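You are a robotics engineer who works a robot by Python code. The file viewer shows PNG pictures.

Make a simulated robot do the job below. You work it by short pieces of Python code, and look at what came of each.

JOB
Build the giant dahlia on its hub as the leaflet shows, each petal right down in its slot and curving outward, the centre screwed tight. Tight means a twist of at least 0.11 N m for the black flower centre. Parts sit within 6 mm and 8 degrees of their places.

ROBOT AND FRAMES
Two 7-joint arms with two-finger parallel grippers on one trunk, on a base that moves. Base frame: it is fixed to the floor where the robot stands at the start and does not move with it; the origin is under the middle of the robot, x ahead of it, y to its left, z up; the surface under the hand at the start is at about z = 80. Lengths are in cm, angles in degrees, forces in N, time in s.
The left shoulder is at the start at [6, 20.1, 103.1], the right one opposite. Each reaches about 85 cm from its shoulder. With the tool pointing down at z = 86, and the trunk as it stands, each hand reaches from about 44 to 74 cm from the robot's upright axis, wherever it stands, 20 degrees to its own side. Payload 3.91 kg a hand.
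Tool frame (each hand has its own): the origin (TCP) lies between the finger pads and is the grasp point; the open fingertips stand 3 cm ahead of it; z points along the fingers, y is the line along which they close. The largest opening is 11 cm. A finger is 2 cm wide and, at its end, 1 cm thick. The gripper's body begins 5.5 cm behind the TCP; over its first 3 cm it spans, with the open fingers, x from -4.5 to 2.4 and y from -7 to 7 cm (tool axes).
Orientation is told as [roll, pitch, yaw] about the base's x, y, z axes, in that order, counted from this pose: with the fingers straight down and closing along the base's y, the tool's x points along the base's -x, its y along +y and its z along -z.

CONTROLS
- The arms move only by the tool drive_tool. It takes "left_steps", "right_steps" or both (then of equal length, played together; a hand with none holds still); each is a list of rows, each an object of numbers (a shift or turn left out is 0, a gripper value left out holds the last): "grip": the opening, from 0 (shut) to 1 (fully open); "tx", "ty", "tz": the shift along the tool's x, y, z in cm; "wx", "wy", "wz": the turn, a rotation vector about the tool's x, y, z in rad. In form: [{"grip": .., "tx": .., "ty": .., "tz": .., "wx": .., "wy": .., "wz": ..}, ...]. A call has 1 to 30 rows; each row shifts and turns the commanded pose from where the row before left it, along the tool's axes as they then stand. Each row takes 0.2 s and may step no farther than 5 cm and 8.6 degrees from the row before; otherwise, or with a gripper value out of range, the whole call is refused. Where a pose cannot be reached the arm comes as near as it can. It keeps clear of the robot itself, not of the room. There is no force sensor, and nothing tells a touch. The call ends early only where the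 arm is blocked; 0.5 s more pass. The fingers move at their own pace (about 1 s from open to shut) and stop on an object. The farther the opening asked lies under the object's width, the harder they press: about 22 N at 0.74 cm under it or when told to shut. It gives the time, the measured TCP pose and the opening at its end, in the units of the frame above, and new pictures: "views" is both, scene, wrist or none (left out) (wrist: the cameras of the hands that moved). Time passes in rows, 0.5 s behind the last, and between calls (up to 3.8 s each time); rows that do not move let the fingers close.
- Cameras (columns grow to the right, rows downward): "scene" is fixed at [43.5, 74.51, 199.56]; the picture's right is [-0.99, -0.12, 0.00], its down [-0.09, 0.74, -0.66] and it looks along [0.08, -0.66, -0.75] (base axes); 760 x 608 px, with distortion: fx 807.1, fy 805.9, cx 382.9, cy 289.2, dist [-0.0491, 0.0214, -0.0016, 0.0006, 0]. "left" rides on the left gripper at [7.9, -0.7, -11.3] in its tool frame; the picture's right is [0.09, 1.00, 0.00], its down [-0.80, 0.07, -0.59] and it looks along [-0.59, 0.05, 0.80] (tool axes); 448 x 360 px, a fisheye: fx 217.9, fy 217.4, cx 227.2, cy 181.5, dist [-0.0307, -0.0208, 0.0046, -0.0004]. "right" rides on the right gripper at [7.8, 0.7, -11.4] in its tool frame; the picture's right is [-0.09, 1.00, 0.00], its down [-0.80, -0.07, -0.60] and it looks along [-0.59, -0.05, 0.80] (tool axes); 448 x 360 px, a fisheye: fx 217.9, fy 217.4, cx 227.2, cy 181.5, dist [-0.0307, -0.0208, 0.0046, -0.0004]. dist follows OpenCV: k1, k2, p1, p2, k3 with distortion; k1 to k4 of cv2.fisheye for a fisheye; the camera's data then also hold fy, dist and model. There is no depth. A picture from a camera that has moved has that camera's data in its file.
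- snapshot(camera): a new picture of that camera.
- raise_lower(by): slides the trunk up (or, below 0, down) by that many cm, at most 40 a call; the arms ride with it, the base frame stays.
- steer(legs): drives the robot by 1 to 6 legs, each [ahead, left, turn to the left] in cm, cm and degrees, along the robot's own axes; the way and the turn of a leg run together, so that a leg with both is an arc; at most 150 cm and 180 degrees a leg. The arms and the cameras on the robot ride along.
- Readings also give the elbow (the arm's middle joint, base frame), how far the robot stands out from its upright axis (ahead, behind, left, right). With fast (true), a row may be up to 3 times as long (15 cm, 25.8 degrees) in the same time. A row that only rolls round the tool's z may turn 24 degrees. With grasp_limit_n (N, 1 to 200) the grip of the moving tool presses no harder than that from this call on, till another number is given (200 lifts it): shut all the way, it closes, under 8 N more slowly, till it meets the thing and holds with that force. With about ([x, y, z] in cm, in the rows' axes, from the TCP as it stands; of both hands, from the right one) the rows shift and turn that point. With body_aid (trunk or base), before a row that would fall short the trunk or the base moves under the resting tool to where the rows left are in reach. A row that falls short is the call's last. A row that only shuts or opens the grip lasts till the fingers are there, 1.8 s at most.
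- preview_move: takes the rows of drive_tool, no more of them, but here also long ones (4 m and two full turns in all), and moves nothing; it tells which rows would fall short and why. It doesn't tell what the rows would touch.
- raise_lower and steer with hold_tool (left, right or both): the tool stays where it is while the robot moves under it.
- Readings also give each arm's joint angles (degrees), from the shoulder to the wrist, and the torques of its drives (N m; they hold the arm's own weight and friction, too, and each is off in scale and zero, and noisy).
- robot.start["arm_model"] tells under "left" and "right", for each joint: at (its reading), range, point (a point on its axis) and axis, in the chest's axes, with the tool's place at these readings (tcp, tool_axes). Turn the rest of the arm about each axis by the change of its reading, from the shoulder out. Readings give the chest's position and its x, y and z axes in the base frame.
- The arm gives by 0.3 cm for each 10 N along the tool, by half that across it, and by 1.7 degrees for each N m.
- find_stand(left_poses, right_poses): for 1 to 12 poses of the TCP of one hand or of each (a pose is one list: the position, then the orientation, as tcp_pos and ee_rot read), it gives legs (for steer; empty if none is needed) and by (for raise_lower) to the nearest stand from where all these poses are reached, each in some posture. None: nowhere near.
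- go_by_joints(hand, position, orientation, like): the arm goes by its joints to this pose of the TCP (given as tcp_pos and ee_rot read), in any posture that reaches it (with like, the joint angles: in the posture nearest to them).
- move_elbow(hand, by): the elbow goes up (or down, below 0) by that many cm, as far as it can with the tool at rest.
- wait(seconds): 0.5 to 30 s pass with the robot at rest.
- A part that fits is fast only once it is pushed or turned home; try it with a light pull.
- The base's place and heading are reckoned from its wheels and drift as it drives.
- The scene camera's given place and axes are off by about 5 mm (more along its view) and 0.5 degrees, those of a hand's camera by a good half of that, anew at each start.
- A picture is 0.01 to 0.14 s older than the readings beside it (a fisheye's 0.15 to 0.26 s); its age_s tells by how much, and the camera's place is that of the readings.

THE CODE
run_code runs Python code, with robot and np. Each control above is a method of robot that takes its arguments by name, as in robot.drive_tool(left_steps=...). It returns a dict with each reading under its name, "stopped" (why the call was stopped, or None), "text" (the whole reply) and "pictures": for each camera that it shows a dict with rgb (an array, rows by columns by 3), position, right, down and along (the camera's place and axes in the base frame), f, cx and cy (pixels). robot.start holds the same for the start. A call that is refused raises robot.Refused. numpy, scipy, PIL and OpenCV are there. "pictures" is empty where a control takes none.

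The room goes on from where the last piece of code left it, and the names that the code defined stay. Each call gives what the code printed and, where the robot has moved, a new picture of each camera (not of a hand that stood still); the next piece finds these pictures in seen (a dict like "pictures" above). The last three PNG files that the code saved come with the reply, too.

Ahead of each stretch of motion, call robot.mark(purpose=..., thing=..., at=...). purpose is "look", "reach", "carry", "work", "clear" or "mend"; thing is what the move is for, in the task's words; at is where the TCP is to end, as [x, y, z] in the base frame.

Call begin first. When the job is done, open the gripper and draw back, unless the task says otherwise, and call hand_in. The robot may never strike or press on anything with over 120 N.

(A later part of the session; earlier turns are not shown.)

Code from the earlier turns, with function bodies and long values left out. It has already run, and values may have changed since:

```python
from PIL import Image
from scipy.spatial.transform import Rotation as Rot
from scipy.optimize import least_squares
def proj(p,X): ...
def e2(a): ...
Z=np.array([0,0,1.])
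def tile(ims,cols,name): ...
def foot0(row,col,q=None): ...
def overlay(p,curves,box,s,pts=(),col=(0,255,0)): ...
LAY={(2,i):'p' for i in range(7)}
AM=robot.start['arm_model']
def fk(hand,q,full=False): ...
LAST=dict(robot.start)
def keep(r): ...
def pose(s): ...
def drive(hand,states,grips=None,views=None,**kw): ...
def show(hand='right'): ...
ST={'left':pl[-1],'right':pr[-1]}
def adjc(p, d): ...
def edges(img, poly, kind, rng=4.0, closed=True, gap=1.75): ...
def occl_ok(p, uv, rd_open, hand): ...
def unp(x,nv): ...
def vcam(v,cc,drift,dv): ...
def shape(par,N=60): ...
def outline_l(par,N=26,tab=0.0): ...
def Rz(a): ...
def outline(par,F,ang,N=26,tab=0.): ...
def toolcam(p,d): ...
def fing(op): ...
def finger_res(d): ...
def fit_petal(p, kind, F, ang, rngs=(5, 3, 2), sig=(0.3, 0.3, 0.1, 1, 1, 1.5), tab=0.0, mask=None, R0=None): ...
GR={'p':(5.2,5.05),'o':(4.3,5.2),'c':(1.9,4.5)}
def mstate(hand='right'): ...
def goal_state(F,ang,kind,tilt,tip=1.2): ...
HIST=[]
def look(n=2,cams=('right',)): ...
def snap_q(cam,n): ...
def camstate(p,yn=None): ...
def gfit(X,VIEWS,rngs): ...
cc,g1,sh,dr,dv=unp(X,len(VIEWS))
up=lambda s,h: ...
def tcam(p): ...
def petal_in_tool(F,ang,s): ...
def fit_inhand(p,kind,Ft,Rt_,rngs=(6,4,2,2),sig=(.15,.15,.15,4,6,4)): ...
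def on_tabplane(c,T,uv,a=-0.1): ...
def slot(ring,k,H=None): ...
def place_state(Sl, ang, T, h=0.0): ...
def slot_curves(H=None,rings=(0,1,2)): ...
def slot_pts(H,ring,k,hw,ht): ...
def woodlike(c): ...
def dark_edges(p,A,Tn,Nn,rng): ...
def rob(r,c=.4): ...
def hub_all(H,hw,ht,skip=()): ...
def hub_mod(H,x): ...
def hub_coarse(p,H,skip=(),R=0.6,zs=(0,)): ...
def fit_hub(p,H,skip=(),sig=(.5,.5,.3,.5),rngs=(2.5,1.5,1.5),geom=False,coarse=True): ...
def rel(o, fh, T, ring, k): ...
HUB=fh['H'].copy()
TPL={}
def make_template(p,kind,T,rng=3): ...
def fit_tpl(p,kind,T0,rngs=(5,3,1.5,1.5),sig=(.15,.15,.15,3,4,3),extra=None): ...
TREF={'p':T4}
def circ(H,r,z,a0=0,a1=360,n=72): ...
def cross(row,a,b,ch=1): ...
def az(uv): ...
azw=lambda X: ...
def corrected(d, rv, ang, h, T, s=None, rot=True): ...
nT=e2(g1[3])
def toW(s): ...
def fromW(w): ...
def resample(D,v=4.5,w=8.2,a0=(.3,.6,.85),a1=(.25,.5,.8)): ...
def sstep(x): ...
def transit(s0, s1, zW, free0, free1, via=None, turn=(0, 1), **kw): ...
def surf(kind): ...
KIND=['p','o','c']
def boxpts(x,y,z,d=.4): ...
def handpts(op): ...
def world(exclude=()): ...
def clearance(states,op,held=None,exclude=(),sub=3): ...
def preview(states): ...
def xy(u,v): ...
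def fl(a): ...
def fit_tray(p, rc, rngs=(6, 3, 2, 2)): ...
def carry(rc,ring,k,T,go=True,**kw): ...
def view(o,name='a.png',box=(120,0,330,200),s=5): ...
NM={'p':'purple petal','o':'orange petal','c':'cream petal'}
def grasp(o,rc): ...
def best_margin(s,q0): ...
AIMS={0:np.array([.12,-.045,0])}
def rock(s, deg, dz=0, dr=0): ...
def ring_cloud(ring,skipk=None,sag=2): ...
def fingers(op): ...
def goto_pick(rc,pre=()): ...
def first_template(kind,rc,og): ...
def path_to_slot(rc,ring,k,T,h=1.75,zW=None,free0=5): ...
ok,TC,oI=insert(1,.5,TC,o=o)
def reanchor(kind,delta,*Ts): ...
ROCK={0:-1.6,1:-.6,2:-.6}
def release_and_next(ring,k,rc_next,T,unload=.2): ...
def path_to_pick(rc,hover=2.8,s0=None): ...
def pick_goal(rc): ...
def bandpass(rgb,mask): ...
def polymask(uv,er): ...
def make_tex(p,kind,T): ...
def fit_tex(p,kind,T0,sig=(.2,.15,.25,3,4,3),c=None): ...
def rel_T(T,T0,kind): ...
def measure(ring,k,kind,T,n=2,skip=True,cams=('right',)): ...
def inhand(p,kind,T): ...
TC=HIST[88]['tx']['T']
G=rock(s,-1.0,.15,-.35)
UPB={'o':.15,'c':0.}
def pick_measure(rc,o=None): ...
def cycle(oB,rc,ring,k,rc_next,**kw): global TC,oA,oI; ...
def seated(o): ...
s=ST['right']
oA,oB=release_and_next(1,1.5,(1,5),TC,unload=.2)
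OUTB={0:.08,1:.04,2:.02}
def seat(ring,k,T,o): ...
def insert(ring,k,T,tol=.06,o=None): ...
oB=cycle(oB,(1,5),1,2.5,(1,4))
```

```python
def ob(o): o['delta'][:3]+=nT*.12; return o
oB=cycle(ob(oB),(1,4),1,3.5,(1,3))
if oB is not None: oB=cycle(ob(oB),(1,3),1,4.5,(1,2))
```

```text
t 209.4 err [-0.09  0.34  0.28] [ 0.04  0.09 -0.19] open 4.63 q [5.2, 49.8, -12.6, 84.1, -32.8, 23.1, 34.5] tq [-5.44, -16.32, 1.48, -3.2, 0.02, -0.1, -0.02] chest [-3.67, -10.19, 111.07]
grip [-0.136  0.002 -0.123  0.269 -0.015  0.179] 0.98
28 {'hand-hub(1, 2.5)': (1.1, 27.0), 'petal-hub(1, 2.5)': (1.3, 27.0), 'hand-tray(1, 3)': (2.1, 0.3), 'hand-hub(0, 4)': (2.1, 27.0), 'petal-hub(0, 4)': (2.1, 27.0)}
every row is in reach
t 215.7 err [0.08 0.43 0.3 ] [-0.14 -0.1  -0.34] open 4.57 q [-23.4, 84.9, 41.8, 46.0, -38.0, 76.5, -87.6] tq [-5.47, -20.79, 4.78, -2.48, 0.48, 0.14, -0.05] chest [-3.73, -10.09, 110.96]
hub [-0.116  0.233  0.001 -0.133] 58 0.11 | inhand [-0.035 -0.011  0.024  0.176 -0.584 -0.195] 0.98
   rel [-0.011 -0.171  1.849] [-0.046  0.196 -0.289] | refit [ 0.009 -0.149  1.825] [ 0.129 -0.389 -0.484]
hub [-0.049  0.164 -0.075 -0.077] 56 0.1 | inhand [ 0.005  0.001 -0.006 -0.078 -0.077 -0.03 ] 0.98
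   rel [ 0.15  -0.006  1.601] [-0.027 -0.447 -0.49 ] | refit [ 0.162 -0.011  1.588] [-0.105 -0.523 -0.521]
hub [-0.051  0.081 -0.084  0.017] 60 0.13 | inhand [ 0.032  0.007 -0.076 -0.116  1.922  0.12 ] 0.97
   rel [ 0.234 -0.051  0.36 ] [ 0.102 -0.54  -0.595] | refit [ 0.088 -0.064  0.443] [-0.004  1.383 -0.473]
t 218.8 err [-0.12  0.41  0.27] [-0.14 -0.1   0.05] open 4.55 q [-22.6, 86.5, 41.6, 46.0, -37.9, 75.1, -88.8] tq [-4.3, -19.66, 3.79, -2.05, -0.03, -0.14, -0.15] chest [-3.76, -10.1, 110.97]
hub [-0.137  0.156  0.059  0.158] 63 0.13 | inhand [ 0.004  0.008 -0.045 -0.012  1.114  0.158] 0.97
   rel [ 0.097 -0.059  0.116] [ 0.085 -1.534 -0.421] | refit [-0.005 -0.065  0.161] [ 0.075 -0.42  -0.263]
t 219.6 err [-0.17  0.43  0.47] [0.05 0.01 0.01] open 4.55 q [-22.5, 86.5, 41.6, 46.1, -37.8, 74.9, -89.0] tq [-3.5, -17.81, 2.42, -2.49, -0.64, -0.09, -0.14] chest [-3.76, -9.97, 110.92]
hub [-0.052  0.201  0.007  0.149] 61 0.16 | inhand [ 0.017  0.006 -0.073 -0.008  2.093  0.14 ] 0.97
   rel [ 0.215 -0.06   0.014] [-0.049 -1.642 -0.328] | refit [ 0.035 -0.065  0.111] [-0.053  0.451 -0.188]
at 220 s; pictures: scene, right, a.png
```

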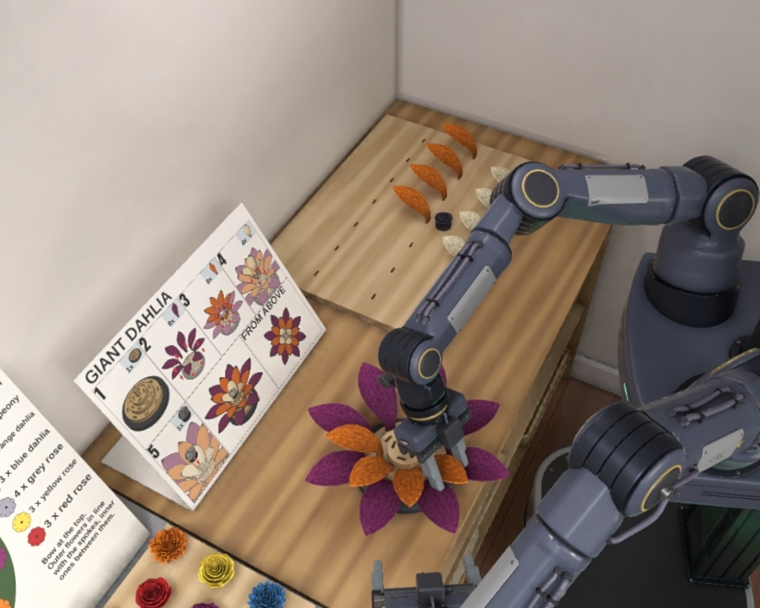

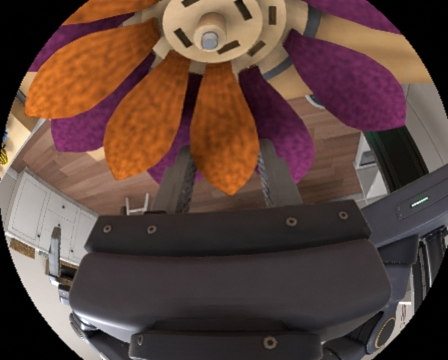

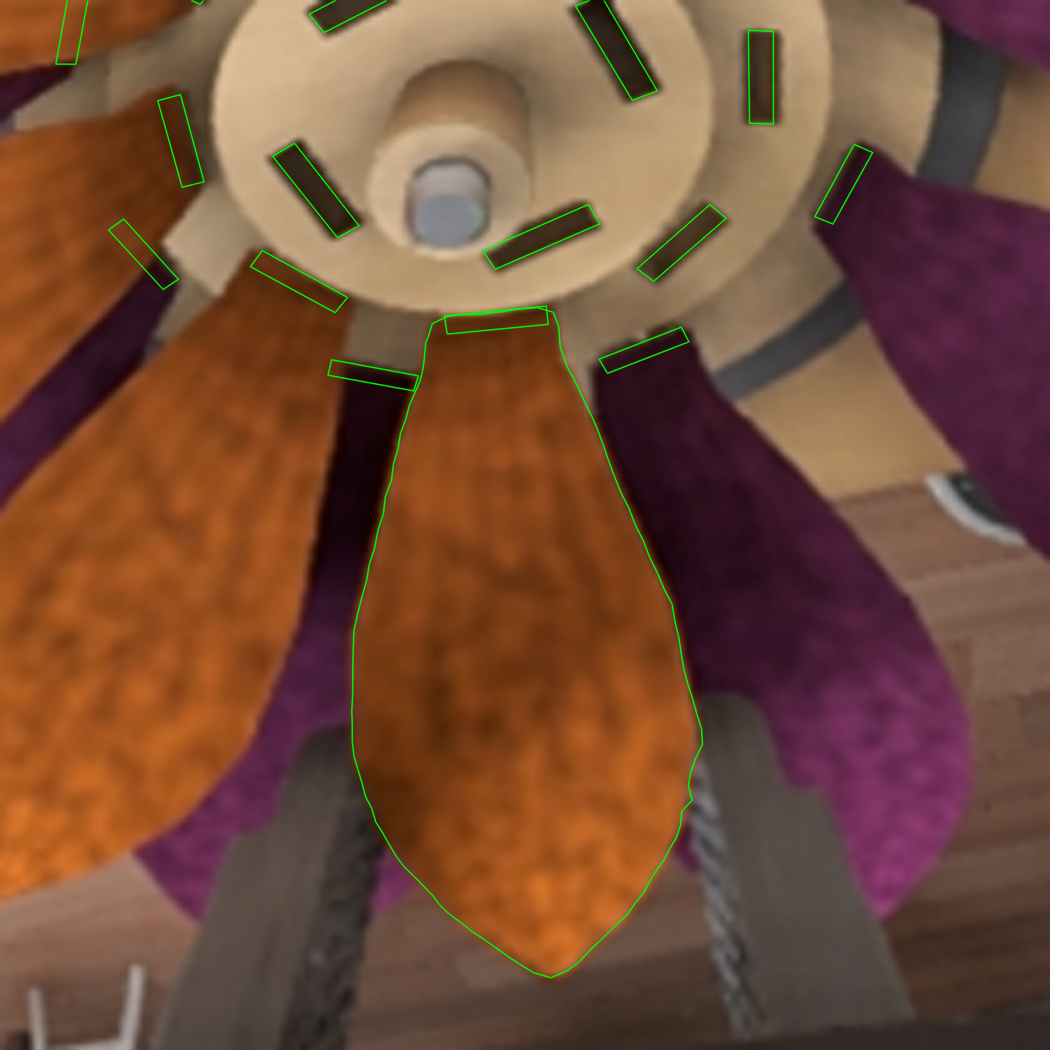

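```python
def seated(o): return o['d2'][2]<.13 and o['d2'][2]+1.8*(o['d2'][0]-.08)<.12
def release_check(ring,k,rc_next,T,unload=.2):
    oA,pre=release_and_next(ring,k,None,T,unload)
    if oA['d2'][2]>.12: print('HIGH after release'); return oA,None
    if rc_next is None: return oA,pre
    return oA,goto_pick(rc_next,pre)
def cycle(oB,rc,ring,k,rc_next,**kw):
    global TC,oI,oA
    kind=LAY[rc]; op=grasp(oB,rc)
    og=look(2); ft=inhand(og['right'],kind,TREF[kind]); print('grip',ft['x'],round(ft['ncc'],2)); TC=ft['T']
    if ft['ncc']<.9 or np.abs(ft['x'][3:]).max()>5 or abs(ft['x'][2])>.4: print('CHECK grip'); return None
    if carry(rc,ring,k,TC,**kw) is None: return None
    ok,TC,oI=insert(ring,k,TC)
    if not ok: view(oI,box=(120,0,330,210)); return None
    oA,oB=release_check(ring,k,rc_next,TC); view(oA,box=(120,0,330,210)); return oB
oA,oB=release_check(1,3.5,(1,3),TC)
if oB is not None: oB=cycle(oB,(1,3),1,4.5,(1,2))
```

```text
hub [-0.127  0.151  0.014  0.232] 65 0.16 | inhand [ 0.219  0.037 -0.006  0.026  2.334  0.39 ] 0.97
   rel [ 0.056 -0.074 -0.091] [ 0.099 -1.592 -0.53 ] | refit [ 0.053 -0.068  0.099] [ 0.13   0.742 -0.137]
   open 5.24 side 0.04
29 {'hand-tray(1, 3)': (1.1, 24.0), 'hand-tray(1, 2)': (1.8, 24.0), 'hand-hub(1, 3.5)': (3.3, 0.0), 'hand-post': (3.8, 2.3)} every row is in reach
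t 227.3 err [-0.01  0.34  0.19] [ 0.09 -0.03  0.15] open 5.98 q [14.4, 43.0, -10.7, 85.8, -25.4, 23.7, 18.3] tq [-4.7, -16.94, 1.74, -3.84, 0.0, -0.27, -0.02] chest [-3.71, -10.3, 111.08]
tray shift edge [-0.148 -0.036  0.356] tex [-0.289  0.038  0.702] 0.97 delta in tray axes [-0.136 -0.05  -2.262]
t 229.4 err [-0.15  0.46  0.23] [-0.1   0.25  0.13] open 4.6 q [14.5, 45.7, -11.7, 85.9, -25.7, 21.0, 19.0] tq [-4.72, -15.88, 1.65, -2.88, 0.05, -0.12, -0.01] chest [-3.71, -10.3, 111.09]
grip [ 0.046 -0.004 -0.23   0.017  0.111 -0.129] 0.98
34 {'hand-hub(1, 3.5)': (1.2, 33.0), 'petal-hub(1, 3.5)': (1.4, 33.0), 'petal-hub(0, 5)': (1.9, 33.0), 'hand-tray(1, 2)': (2.1, 0.0), 'hand-hub(0, 5)': (2.2, 33.0)}
every row is in reach
t 237.6 err [-0.05  0.35  0.19] [-0.19  0.08 -0.3 ] open 4.6 q [-22.6, 85.2, 43.3, 46.1, -44.4, 93.0, -129.1] tq [-5.51, -20.44, 4.57, -1.97, 0.39, 0.37, -0.03] chest [-3.67, -10.06, 111.11]
hub [-0.233  0.036 -0.045  0.084] 57 0.12 | inhand [-0.    -0.001 -0.004 -0.016 -0.513 -0.021] 0.97
   rel [ 0.143 -0.027  1.713] [ 0.086 -0.067 -0.412] | refit [ 0.191 -0.028  1.667] [ 0.068 -0.58  -0.433]
hub [-0.187  0.009 -0.104  0.059] 57 0.1 | inhand [-0.005  0.     0.004  0.041 -0.029  0.04 ] 0.97
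   rel [ 0.031 -0.004  1.583] [ 0.002 -0.619 -0.411] | refit [ 0.029 -0.003  1.584] [ 0.042 -0.648 -0.371]
hub [-0.226  0.002 -0.305  0.062] 57 0.11 | inhand [ 0.016 -0.    -0.025  0.018  0.892 -0.025] 0.97
   rel [ 0.133 -0.055  0.768] [ 0.054 -0.658 -0.431] | refit [ 0.065 -0.051  0.816] [ 0.076  0.234 -0.455]
t 240.5 err [-0.29  0.44  0.54] [-0.26 -0.03 -0.26] open 4.6 q [-22.9, 87.7, 42.7, 43.8, -44.4, 93.1, -130.5] tq [-4.13, -17.59, 2.9, -2.28, -0.38, -0.8, -0.17] chest [-3.77, -10.17, 111.03]
hub [-0.259  0.024 -0.026  0.139] 56 0.16 | inhand [ 0.034 -0.003 -0.052  0.19   1.968 -0.022] 0.97
   rel [ 0.206 -0.081 -0.041] [ 0.272 -1.644 -0.459] | refit [ 0.055 -0.064  0.068] [ 0.47   0.323 -0.474]
hub [-0.163  0.048  0.014  0.065] 57 0.12 | inhand [0.197 0.073 0.065 0.184 2.302 0.241] 0.97
   rel [ 0.146 -0.135 -0.234] [-0.245 -1.863 -0.235] | refit [ 0.121 -0.063  0.023] [-0.059  0.439  0.004]
   open 5.31 side 0.07
34 {'hand-tray(1, 2)': (1.1, 29.0), 'hand-tray(1, 1)': (1.8, 29.0), 'hand-hub(1, 4.5)': (2.6, 0.0)} every row is in reach
t 249.6 err [-0.34  0.21  0.36] [ 0.16  0.15 -0.05] open 6.01 q [25.9, 40.5, -7.3, 84.2, -18.5, 24.5, 2.7] tq [-4.8, -16.87, 1.54, -3.62, -0.05, -0.4, 0.01] chest [-3.7, -10.2, 111.11]
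tray shift edge [-0.202 -0.068  0.104] tex [-0.278 -0.022  0.308] 0.97 delta in tray axes [ 0.033  0.046 -2.647]
at 250 s; pictures: scene, right, a.png
```

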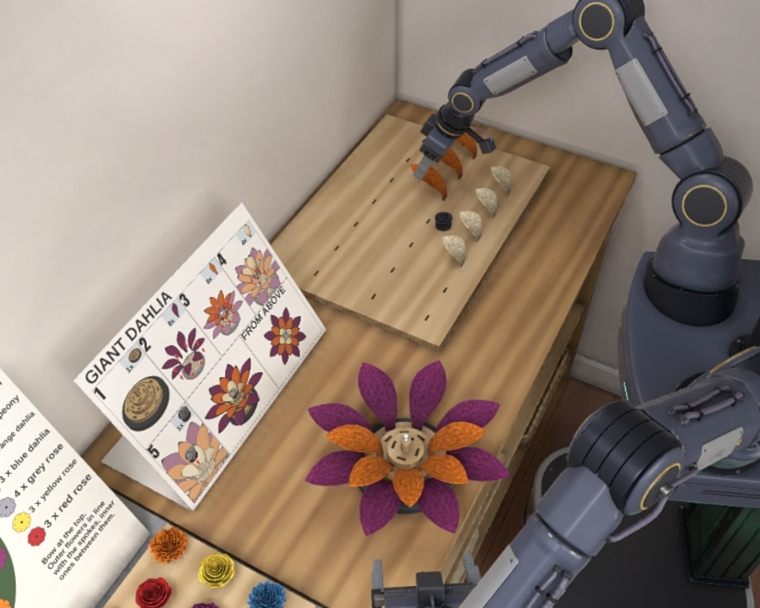

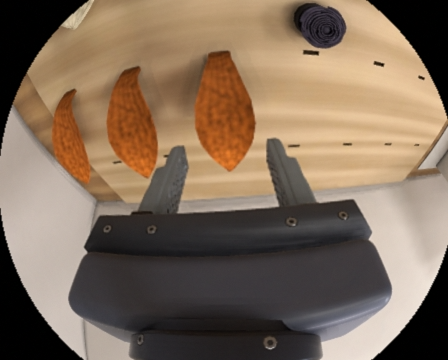

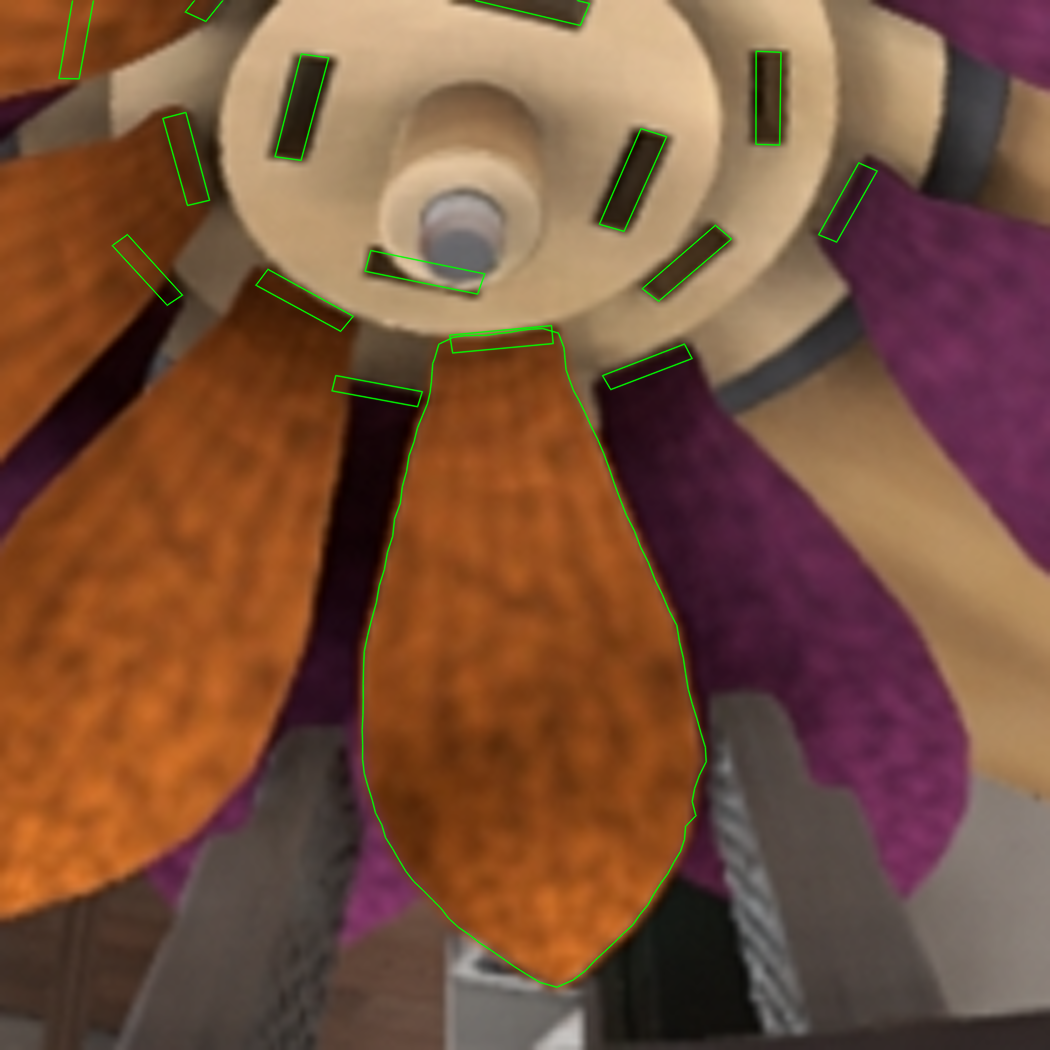

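```python
print(best_margin(place_state(*slot(1,-2.5),TREF['o']),[-49,91,-40,40,10,90,150]))
oB=cycle(oB,(1,2),1,-2.5,(1,1))
if oB is not None: oB=cycle(oB,(1,1),1,-1.5,(1,0))
```

```text
(array([-56.,  92., -58.,  44.,  36.,  92., 150.]), array([ 21.275,  -3.605, 119.402]))
t 251.6 err [-0.27  0.23  0.28] [ 0.09 -0.03 -0.05] open 4.59 q [26.4, 43.9, -7.7, 83.7, -18.6, 21.2, 3.0] tq [-4.11, -16.27, 1.61, -2.96, 0.04, -0.1, -0.01] chest [-3.7, -10.19, 111.11]
grip [-0.089  0.008  0.099 -0.865 -0.003  0.222] 0.98
23 {'hand-hub(1, 4.5)': (1.3, 22.0), 'petal-hub(1, 4.5)': (1.4, 22.0), 'petal-hub(0, -2)': (1.7, 22.0), 'hand-hub(0, -2)': (1.9, 22.0), 'hand-hub(0, 5)': (2.0, 22.0)}
every row is in reach
t 256.8 err [-0.18  0.33  0.24] [ 0.04 -0.07 -0.15] open 4.59 q [-49.2, 82.3, -30.4, 46.3, 8.4, 88.2, 161.4] tq [-4.15, -17.25, -0.1, -3.79, 0.29, -0.76, -0.02] chest [-3.83, -10.02, 111.06]
hub [-0.142 -0.124  0.003  0.134] 60 0.13 | inhand [-0.112 -0.003  0.136  0.329 -6.211 -0.012] 0.97
   rel [-0.    -0.151  1.969] [-0.192  0.027 -0.209] | refit [ 0.499 -0.124  1.628] [ 0.126 -6.185 -0.21 ]
CHECK
at 257 s; pictures: scene, right, a.png
```

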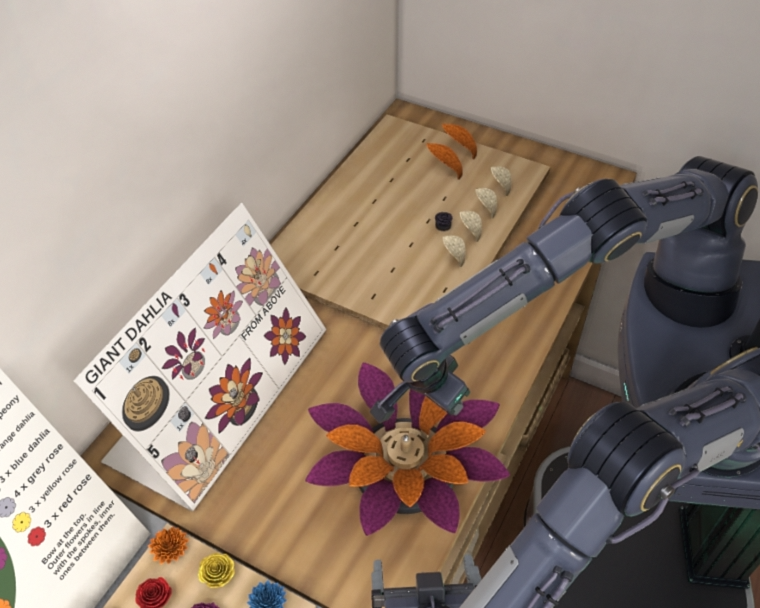

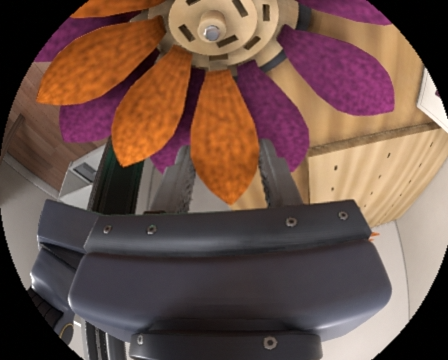

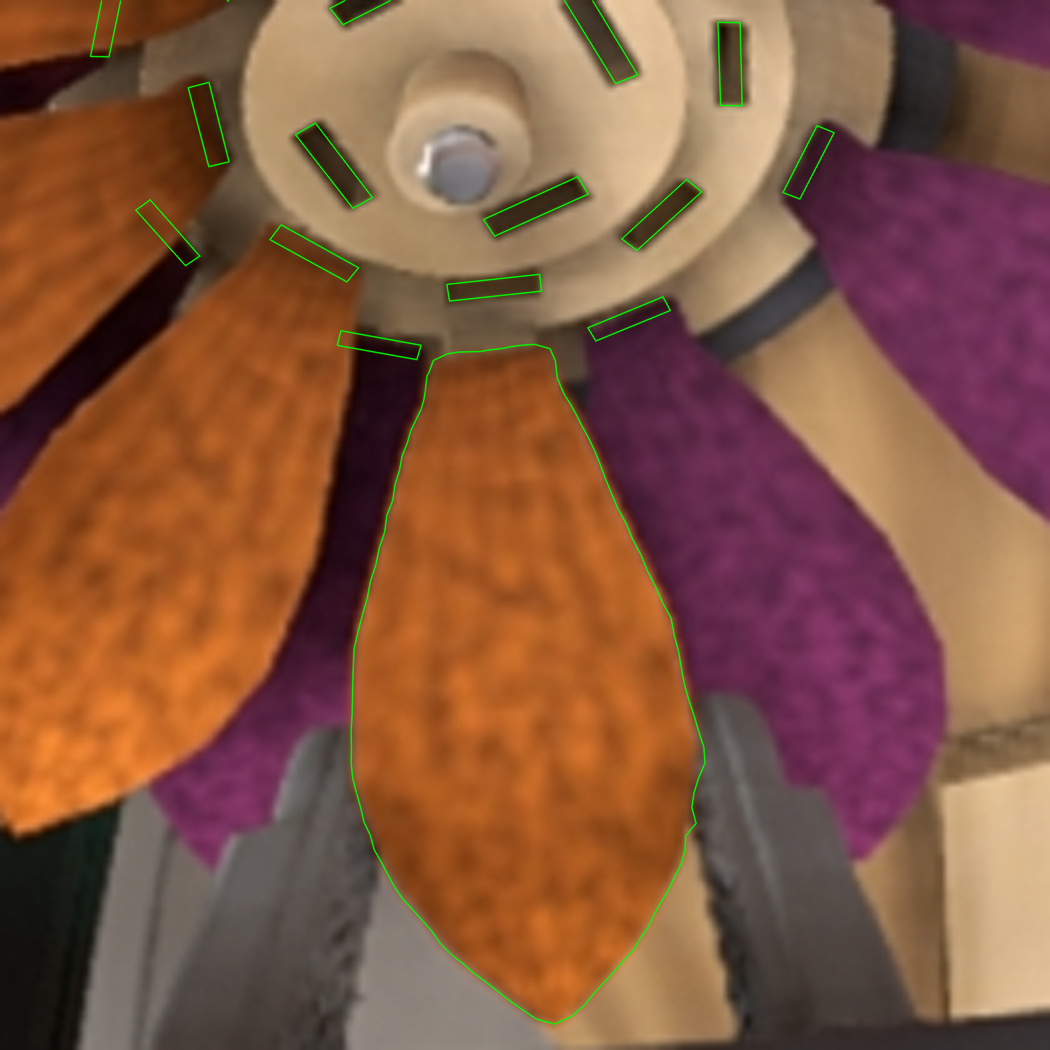

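```python
keep(robot.wait(seconds=.5)); show()
o=measure(1,-2.5,'o',oI['ft']['T'],cams=('right','left','scene'))
tile([overlay(o['left'],[],(130,50,330,230),5),overlay(o['scene'],[],(350,330,510,490),6)],2,'a.png')
Image.fromarray(overlay(o['right'],[],(100,20,320,220),6)).save('b.png')
```

```text
t 257.3 err [-0.17  0.35  0.24] [ 0.04 -0.07 -0.15] open 4.59 q [-49.2, 82.3, -30.4, 46.3, 8.4, 88.2, 161.4] tq [-4.11, -16.93, -0.27, -3.77, 0.26, -0.69, -0.02] chest [-3.82, -10.02, 111.05]
hub [-0.117 -0.081  0.026  0.09 ] 60 0.15 | inhand [-0.001  0.    -0.001 -0.036  0.168  0.002] 0.97
   rel [ 0.52  -0.119  1.601] [ 0.125 -6.155 -0.154] | refit [ 0.501 -0.122  1.612] [ 0.089 -5.987 -0.154]
at 257 s; pictures: scene, a.png, b.png
```

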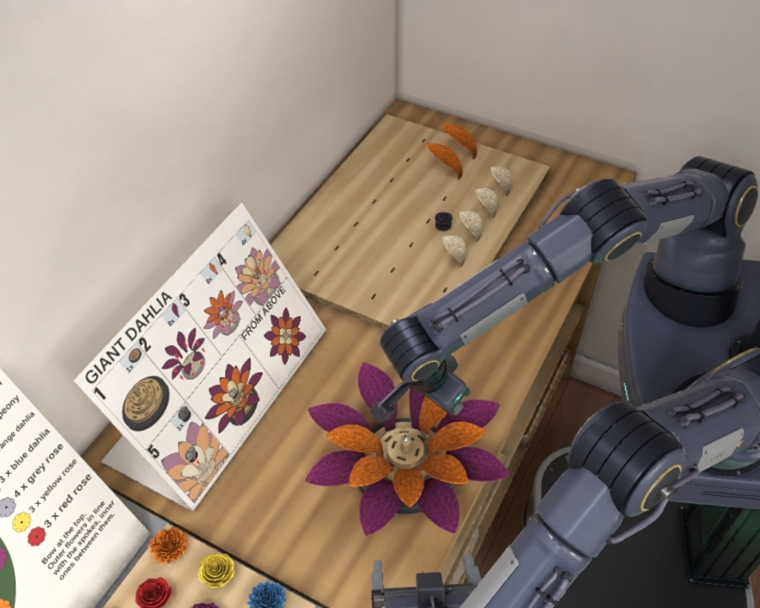

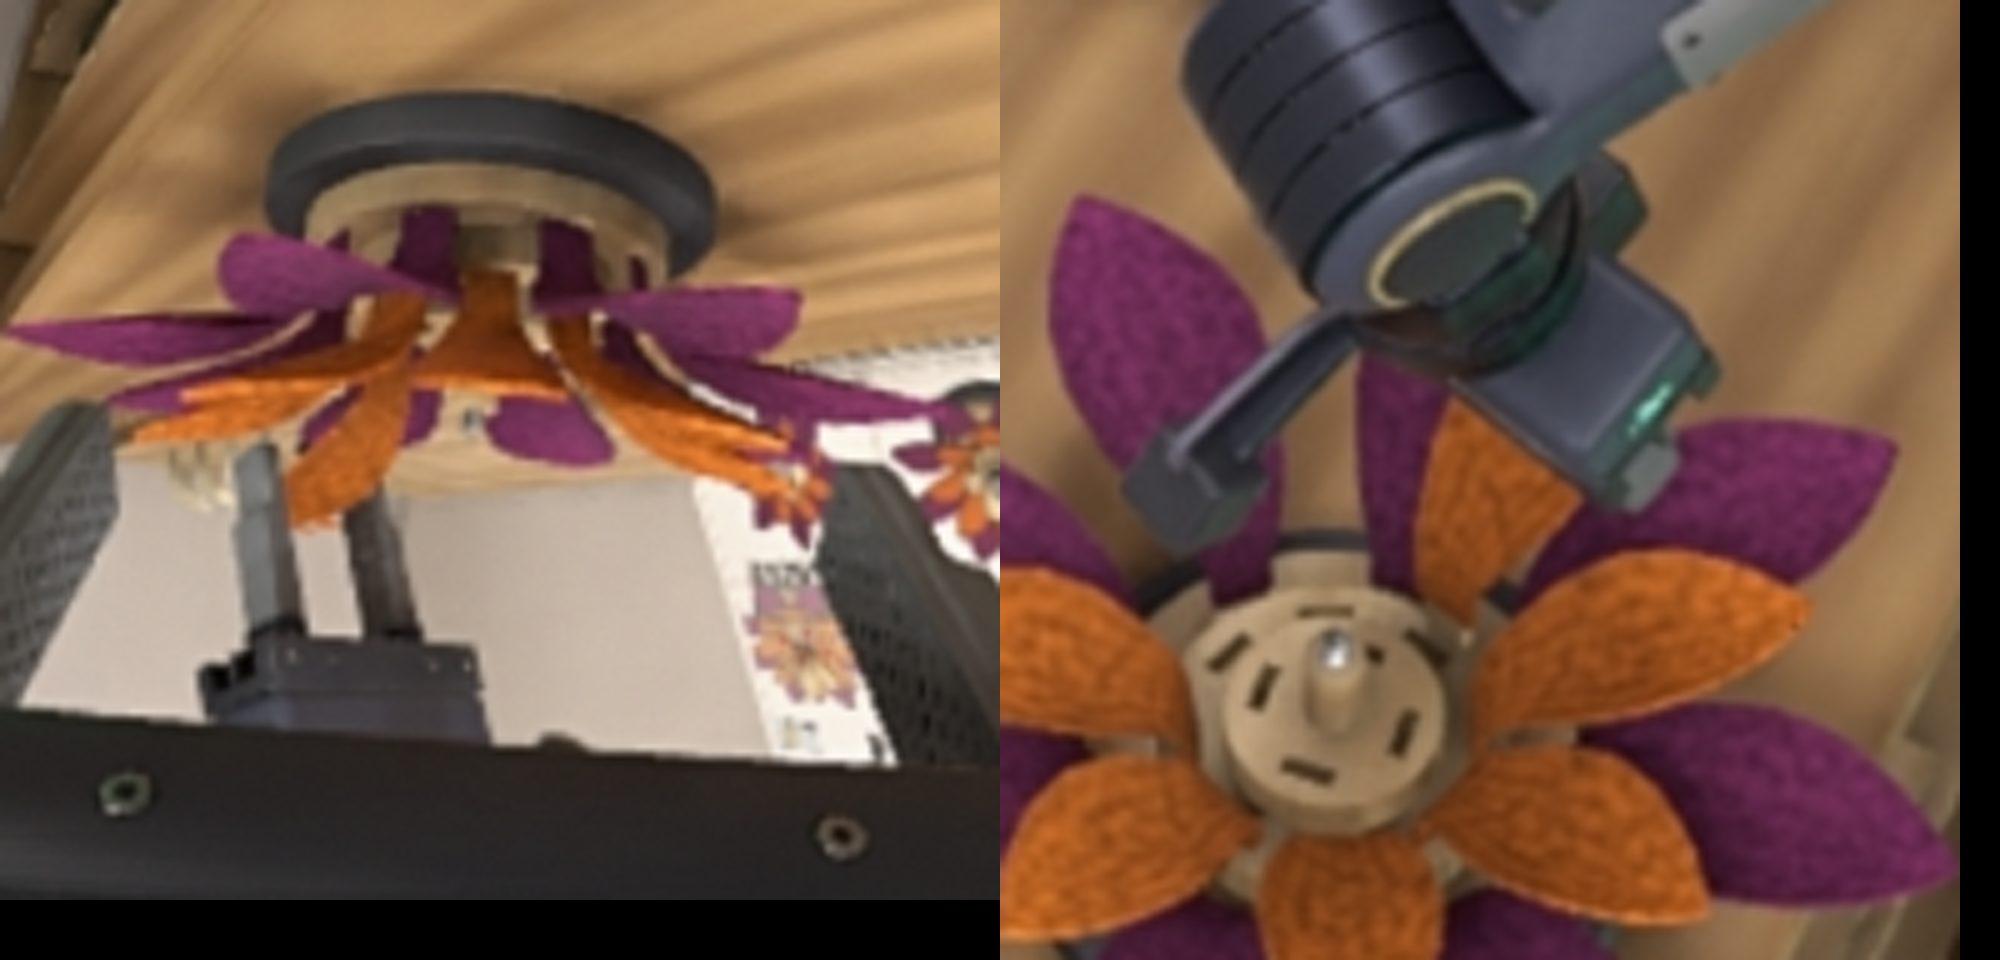

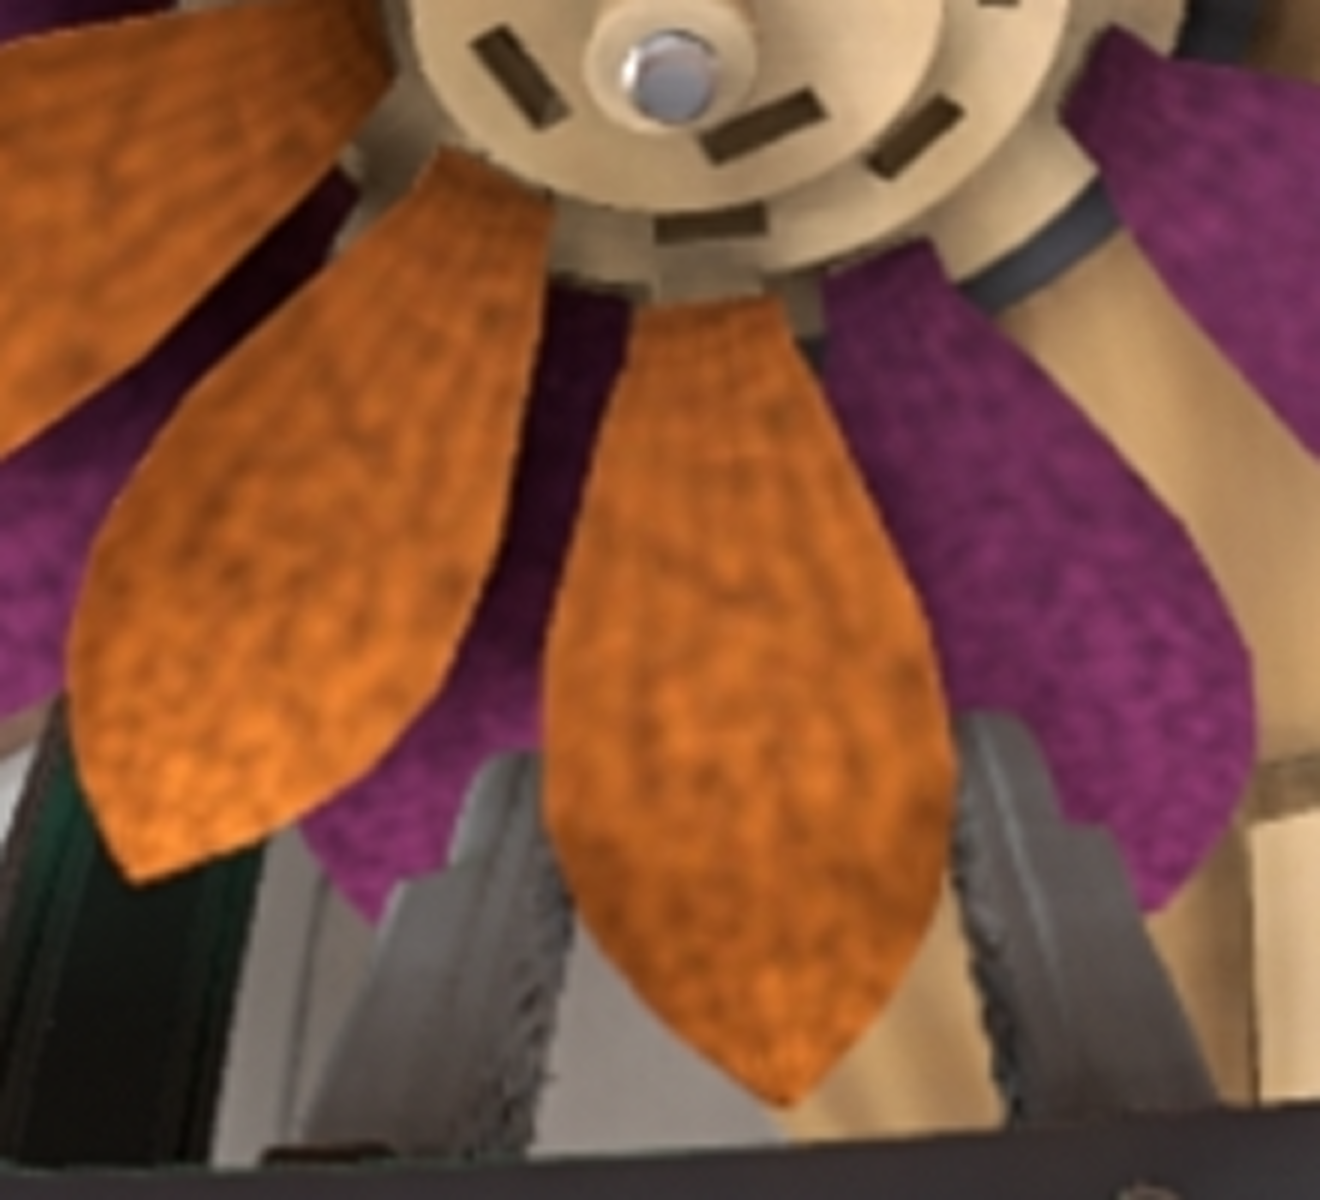

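```python
def regress(q):
    m=AM['right']; R=np.eye(3); t=np.zeros(3); pts=[];axs=[];Rs=[]
    for i in range(7):
        a=np.array(m['axis'][i]); a/=np.linalg.norm(a); p=np.array(m['point'][i]); pts.append(R@p+t); axs.append(R@a)
        Ri=Rot.from_rotvec(a*np.radians(q[i]-m['at'][i])).as_matrix(); t=R@(p-Ri@p)+t; R=R@Ri; Rs.append(R)
    Y=np.zeros((7,7*4+7))
    for j in range(7):
        Y[j,28+j]=1
        for i in range(j,7):
            Y[j,4*i]=axs[j]@np.cross((pts[i]-pts[j])/100,Z*9.81)
            for c in range(3): Y[j,4*i+1+c]=axs[j]@np.cross(Rs[i][:,c]*.1,Z*9.81)
    return Y
free=[h for h in HIST if ('delta' in h) or ('d2' in h and h['d2'][2]>1.4)][:-2]
Ys=np.concatenate([regress(h['rd']['right_joint angles']) for h in free]); ts=np.concatenate([h['rd']['right_joint torques'] for h in free])
wj=np.tile([1,1,1,1,3,3,3],len(free)); GP=np.linalg.solve((Ys*wj[:,None]).T@(Ys*wj[:,None])+.02*np.eye(35),(Ys*wj[:,None]).T@(ts*wj))
print(len(free),'resid sd',(ts-Ys@GP).reshape(-1,7).std(0))
def wrench(rd):
    q=rd['right_joint angles']; r=np.array(rd['right_joint torques'])-regress(q)@GP; p,Rt,pts,axs=fk('right',q,True)
    J=np.cross(axs,(p+Rt[:,2]*2-pts)/100); w=np.array([1,1,1,1,2,2,2])
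    F=-np.linalg.lstsq(J*w[:,None],r*w,rcond=None)[0]; return r,F,r+J@F
for h in HIST[-10:]: print(*wrench(h['rd']),np.round(h['d2'][2],2) if 'd2' in h else None)
```

```text
36 resid sd [0.265 0.39  0.198 0.221 0.07  0.066 0.029]
[0.234 1.265 0.215 0.657 0.083 0.201 0.012] [-0.035 -0.499  2.205] [ 0.095 -0.001  0.115 -0.069  0.022  0.031  0.012] None
[-0.069 -0.208  0.116 -0.134  0.043 -0.012 -0.008] [-0.105 -0.155 -0.432] [ 0.014  0.019 -0.001 -0.048  0.016  0.006 -0.008] 1.67
[ 0.425  0.227 -0.088  0.274 -0.005 -0.094  0.042] [-0.069  0.103  0.7  ] [ 0.277 -0.08   0.096  0.215  0.065 -0.07   0.042] 1.58
[-0.151  0.143  0.004 -0.301  0.025 -0.064 -0.068] [-0.199 -0.431  0.192] [-0.077  0.093 -0.042 -0.246  0.022  0.049 -0.068] 0.82
[ 1.329  2.815 -1.414 -0.521 -0.733 -1.207 -0.148] [-3.362 -2.194  7.732] [ 0.191  0.085  0.063 -0.199  0.109  0.012 -0.147] 0.07
[ 0.454 -0.472  0.152  0.177 -0.058 -0.112  0.012] [-0.538  0.102 -0.378] [ 0.32  -0.128  0.174  0.388  0.025 -0.094  0.012] 0.02
[-0.435  0.45  -0.184  0.18  -0.05  -0.061  0.032] [-0.566 -0.127  0.842] [-0.323  0.02  -0.327  0.08  -0.079 -0.028  0.032] None
[ 0.397  1.453 -0.048  0.615  0.042  0.244  0.012] [-0.184 -0.104  2.647] [ 0.064  0.02   0.081 -0.11   0.026  0.049  0.012] None
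[ 0.411  3.333  1.052  0.508  0.449 -1.262  0.002] [-1.783 -2.806  7.866] [-0.01  -0.022  0.13   0.029 -0.056 -0.011  0.003] 1.63
[ 0.451  3.653  0.882  0.528  0.419 -1.192  0.002] [-1.649 -2.519  8.172] [-0.095  0.106 -0.013 -0.114 -0.06   0.026  0.003] 1.61
at 257 s; pictures: none, as the robot has not moved
```

```python
for i,h in enumerate(HIST):
    if 'd2' in h and 1.0<h['d2'][2]<1.72: print(i,h['d2'],wrench(h['rd'])[1])
TC=o['ft']['T']; ang=slot(1,-2.5)[1]; s=ST['right']
robot.mark(purpose='mend',thing='orange petal',at=fl(up(s,.8)[:3]))
G=corrected(o['d2']-AIMS[1],o['rv2']*.85,ang,2.5,TC)
drive('right',[up(s,.5),up(s,.5)+(G-up(s,.5))*.6,G,G]); show(); o=measure(1,-2.5,'o',TC); print(wrench(LAST)[1])
```

```text
7 [-0.091  0.071  1.376] [-0.117  0.017  0.459]
17 [ 0.054 -0.109  1.491] [ 0.457  0.29  -0.627]
28 [-0.074 -0.066  1.497] [-0.088 -1.095  0.746]
29 [ 0.085 -0.05   1.031] [-0.789  1.64   1.923]
37 [ 0.021 -0.058  1.678] [-0.101  0.119 -0.259]
44 [-0.005  0.029  1.142] [-6.093  0.671  6.218]
45 [-0.028  0.004  1.145] [-1.032 -0.153  1.081]
46 [ 0.062 -0.085  1.179] [ 0.521 -0.825  0.247]
52 [-0.025  0.168  1.666] [0.437 0.05  0.265]
53 [0.081 0.048 1.464] [ 0.029 -0.429  0.473]
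54 [-0.01  -0.062  1.131] [-1.128 -2.152  0.681]
62 [-0.129  0.028  1.591] [0.148 0.105 0.697]
63 [0.205 0.004 1.499] [-0.056 -0.242 -0.236]
70 [ 0.328 -0.113  1.389] [-0.011 -0.031  0.788]
71 [ 0.083 -0.081  1.462] [ 0.211 -0.048 -0.339]
80 [ 0.16  -0.078  1.538] [-0.61  -0.274  0.432]
87 [0.446 0.085 1.475] [ 0.546  0.784 -0.801]
88 [ 0.104 -0.14   1.478] [ 0.075  0.443 -0.637]
96 [ 0.263 -0.024  1.546] [ 0.251  0.368 -0.917]
97 [ 0.034 -0.087  1.581] [ 0.116 -0.061  0.052]
104 [ 0.162 -0.011  1.588] [-0.475  0.205  2.495]
111 [ 0.191 -0.028  1.667] [-0.105 -0.155 -0.432]
112 [ 0.029 -0.003  1.584] [-0.069  0.103  0.7  ]
118 [ 0.499 -0.124  1.628] [-1.783 -2.806  7.866]
119 [ 0.501 -0.122  1.612] [-1.649 -2.519  8.172]
t 259.0 err [-0.09  0.27  0.12] [-0.21  0.08 -0.22] open 4.59 q [-50.4, 78.1, -30.3, 53.7, 9.1, 80.6, 160.5] tq [-4.52, -20.24, -1.12, -4.2, -0.11, 0.31, -0.06] chest [-3.67, -10.03, 111.07]
hub [-0.152 -0.095  0.02  -0.06 ] 66 0.1 | inhand [ 0.003  0.    -0.004  0.028 -0.018  0.024] 0.97
   rel [0.094 0.085 2.262] [ 0.156 -1.198 -0.076] | refit [0.098 0.086 2.257] [ 0.183 -1.216 -0.052]
[-0.146 -0.244 -0.228]
at 259 s; pictures: scene, right
```

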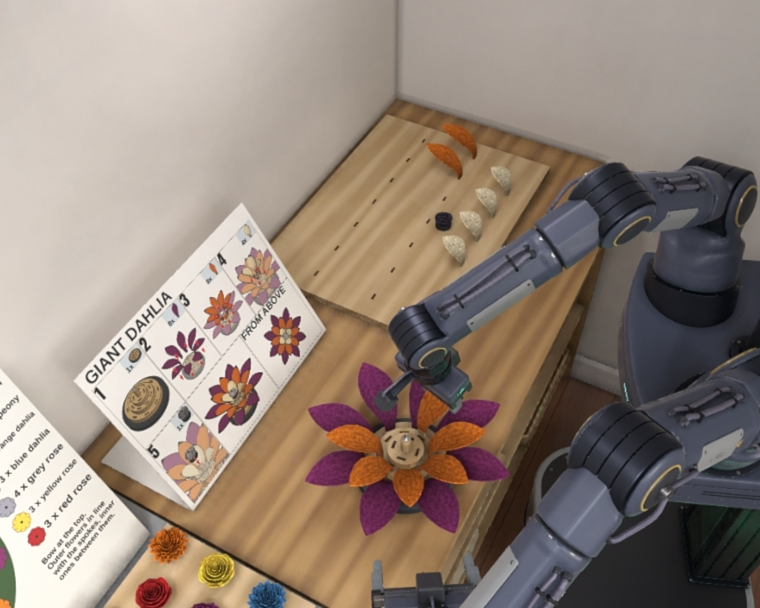

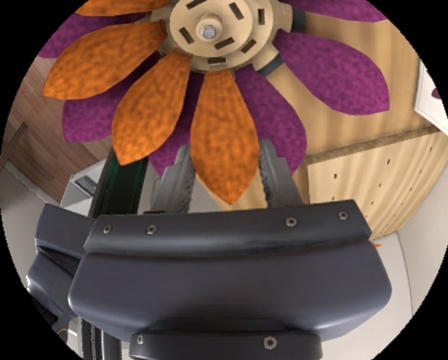

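```python
ok,TC,oI=insert(1,-2.5,TC,o=o); print(ok)
if ok:
    oA,oB=release_check(1,-2.5,(1,1),TC); view(oA,box=(120,0,330,210))
```

```text
hub [-0.225  0.002 -0.051 -0.039] 63 0.15 | inhand [ 0.006  0.001 -0.013 -0.084  0.465 -0.022] 0.97
   rel [ 0.214 -0.054  1.601] [-0.034  0.032  0.017] | refit [ 0.176 -0.059  1.626] [-0.119  0.497 -0.005]
hub [-0.07  -0.016 -0.175  0.019] 67 0.16 | inhand [ 0.024  0.001 -0.05  -0.222  1.798 -0.088] 0.97
   rel [ 0.114 -0.026  0.608] [ 0.054  0.079 -0.134] | refit [-0.028 -0.038  0.709] [-0.166  1.876 -0.222]
t 262.3 err [-0.17  0.34  0.42] [-0.09 -0.21 -0.06] open 4.59 q [-50.0, 79.9, -30.0, 54.4, 9.4, 77.7, 160.5] tq [-4.05, -16.73, -0.32, -4.44, 0.28, -0.55, -0.05] chest [-3.86, -10.15, 111.07]
hub [-0.187 -0.026  0.028 -0.066] 66 0.15 | inhand [ 0.04   0.001 -0.079 -0.259  2.716 -0.089] 0.97
   rel [0.193 0.009 0.086] [ 0.118 -0.926  0.018] | refit [-0.019 -0.007  0.232] [-0.141  1.791 -0.071]
t 263.0 err [-0.23  0.25  0.6 ] [-0.18 -0.02 -0.28] open 4.59 q [-49.6, 80.8, -30.0, 52.7, 9.3, 79.5, 160.6] tq [-4.22, -15.47, 0.14, -4.84, 0.6, -1.58, 0.01] chest [-3.91, -10.18, 111.07]
hub [-0.149 -0.13  -0.077 -0.044] 66 0.17 | inhand [ 0.049  0.    -0.093 -0.336  3.465 -0.161] 0.98
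   rel [0.265 0.008 0.03 ] [ 0.042 -1.931  0.109] | refit [-0.01  -0.009  0.221] [-0.295  1.534 -0.056]
False
at 263 s; pictures: scene, right
```

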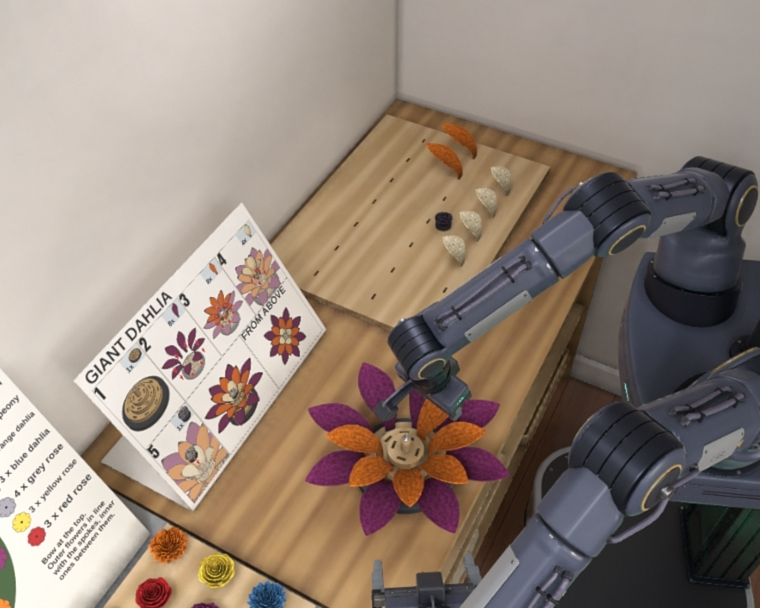

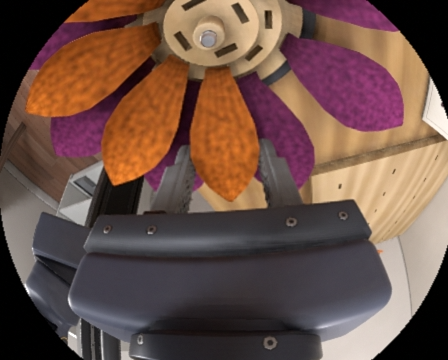

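```python
print(wrench(LAST)[1])
def footview(o,ring,k,s=16):
    Sl,a=slot(ring,k,o['fh']['H']); c=o['fh']['cam']; uv=proj(c,Sl)[0]
    f=lambda h:Sl+np.array([[-.15,-.9,h],[-.15,.9,h]])@Rz(a).T
    box=(uv[0]-20,max(uv[1]-12,0),uv[0]+20,max(uv[1]-12,0)+28)
    return overlay(c,[],box,s,pts=[p for h in(0,.3,.6) for p in f(h)])
tile([footview(oI,1,-2.5),footview(HIST[-3],1,-2.5),footview(HIST[114],1,4.5),footview(HIST[83],1,.5),footview(HIST[107],1,3.5),footview(HIST[99],1,2.5)],3,'a.png')
print([HIST[i]['d2'] for i in(-3,114,107,99)])
```

```text
[-4.167 -5.644 11.589]
[array([-0.028, -0.038,  0.709]), array([ 0.055, -0.064,  0.068]), array([ 0.035, -0.065,  0.111]), array([ 0.076, -0.033,  0.062])]
at 263 s; pictures: a.png
```

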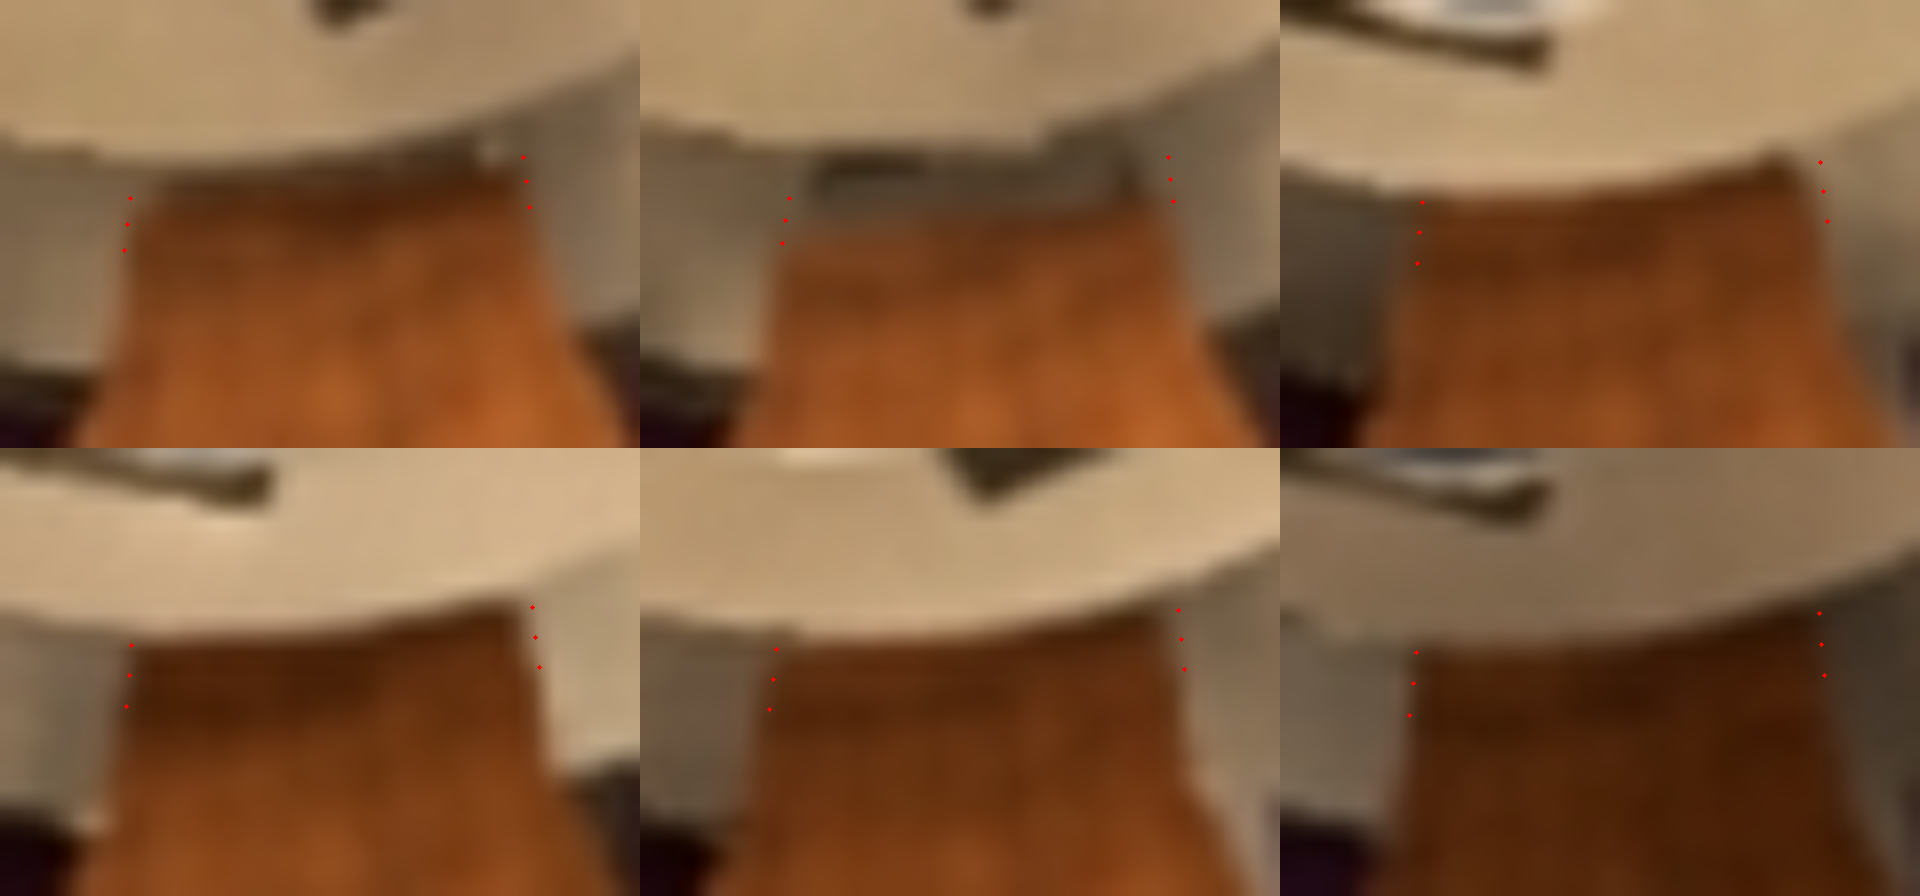

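```python
s=ST['right']; drive('right',[rock(s,.8,.3,.15)])
oA,pre=release_and_next(1,-2.5,None,TC,unload=.2)
tile([footview(oA,1,-2.5),footview(HIST[115],1,4.5)],2,'a.png')
```

```text
hub [-0.172  0.001 -0.021  0.036] 68 0.17 | inhand [ 0.098  0.044 -0.081  0.101  2.553  0.167] 0.97
   rel [ 0.119 -0.05   0.095] [-0.06  -1.076  0.014] | refit [-0.021 -0.01   0.226] [0.039 1.477 0.181]
   open 5.3 side 0.04
at 264 s; pictures: scene, right, a.png
```

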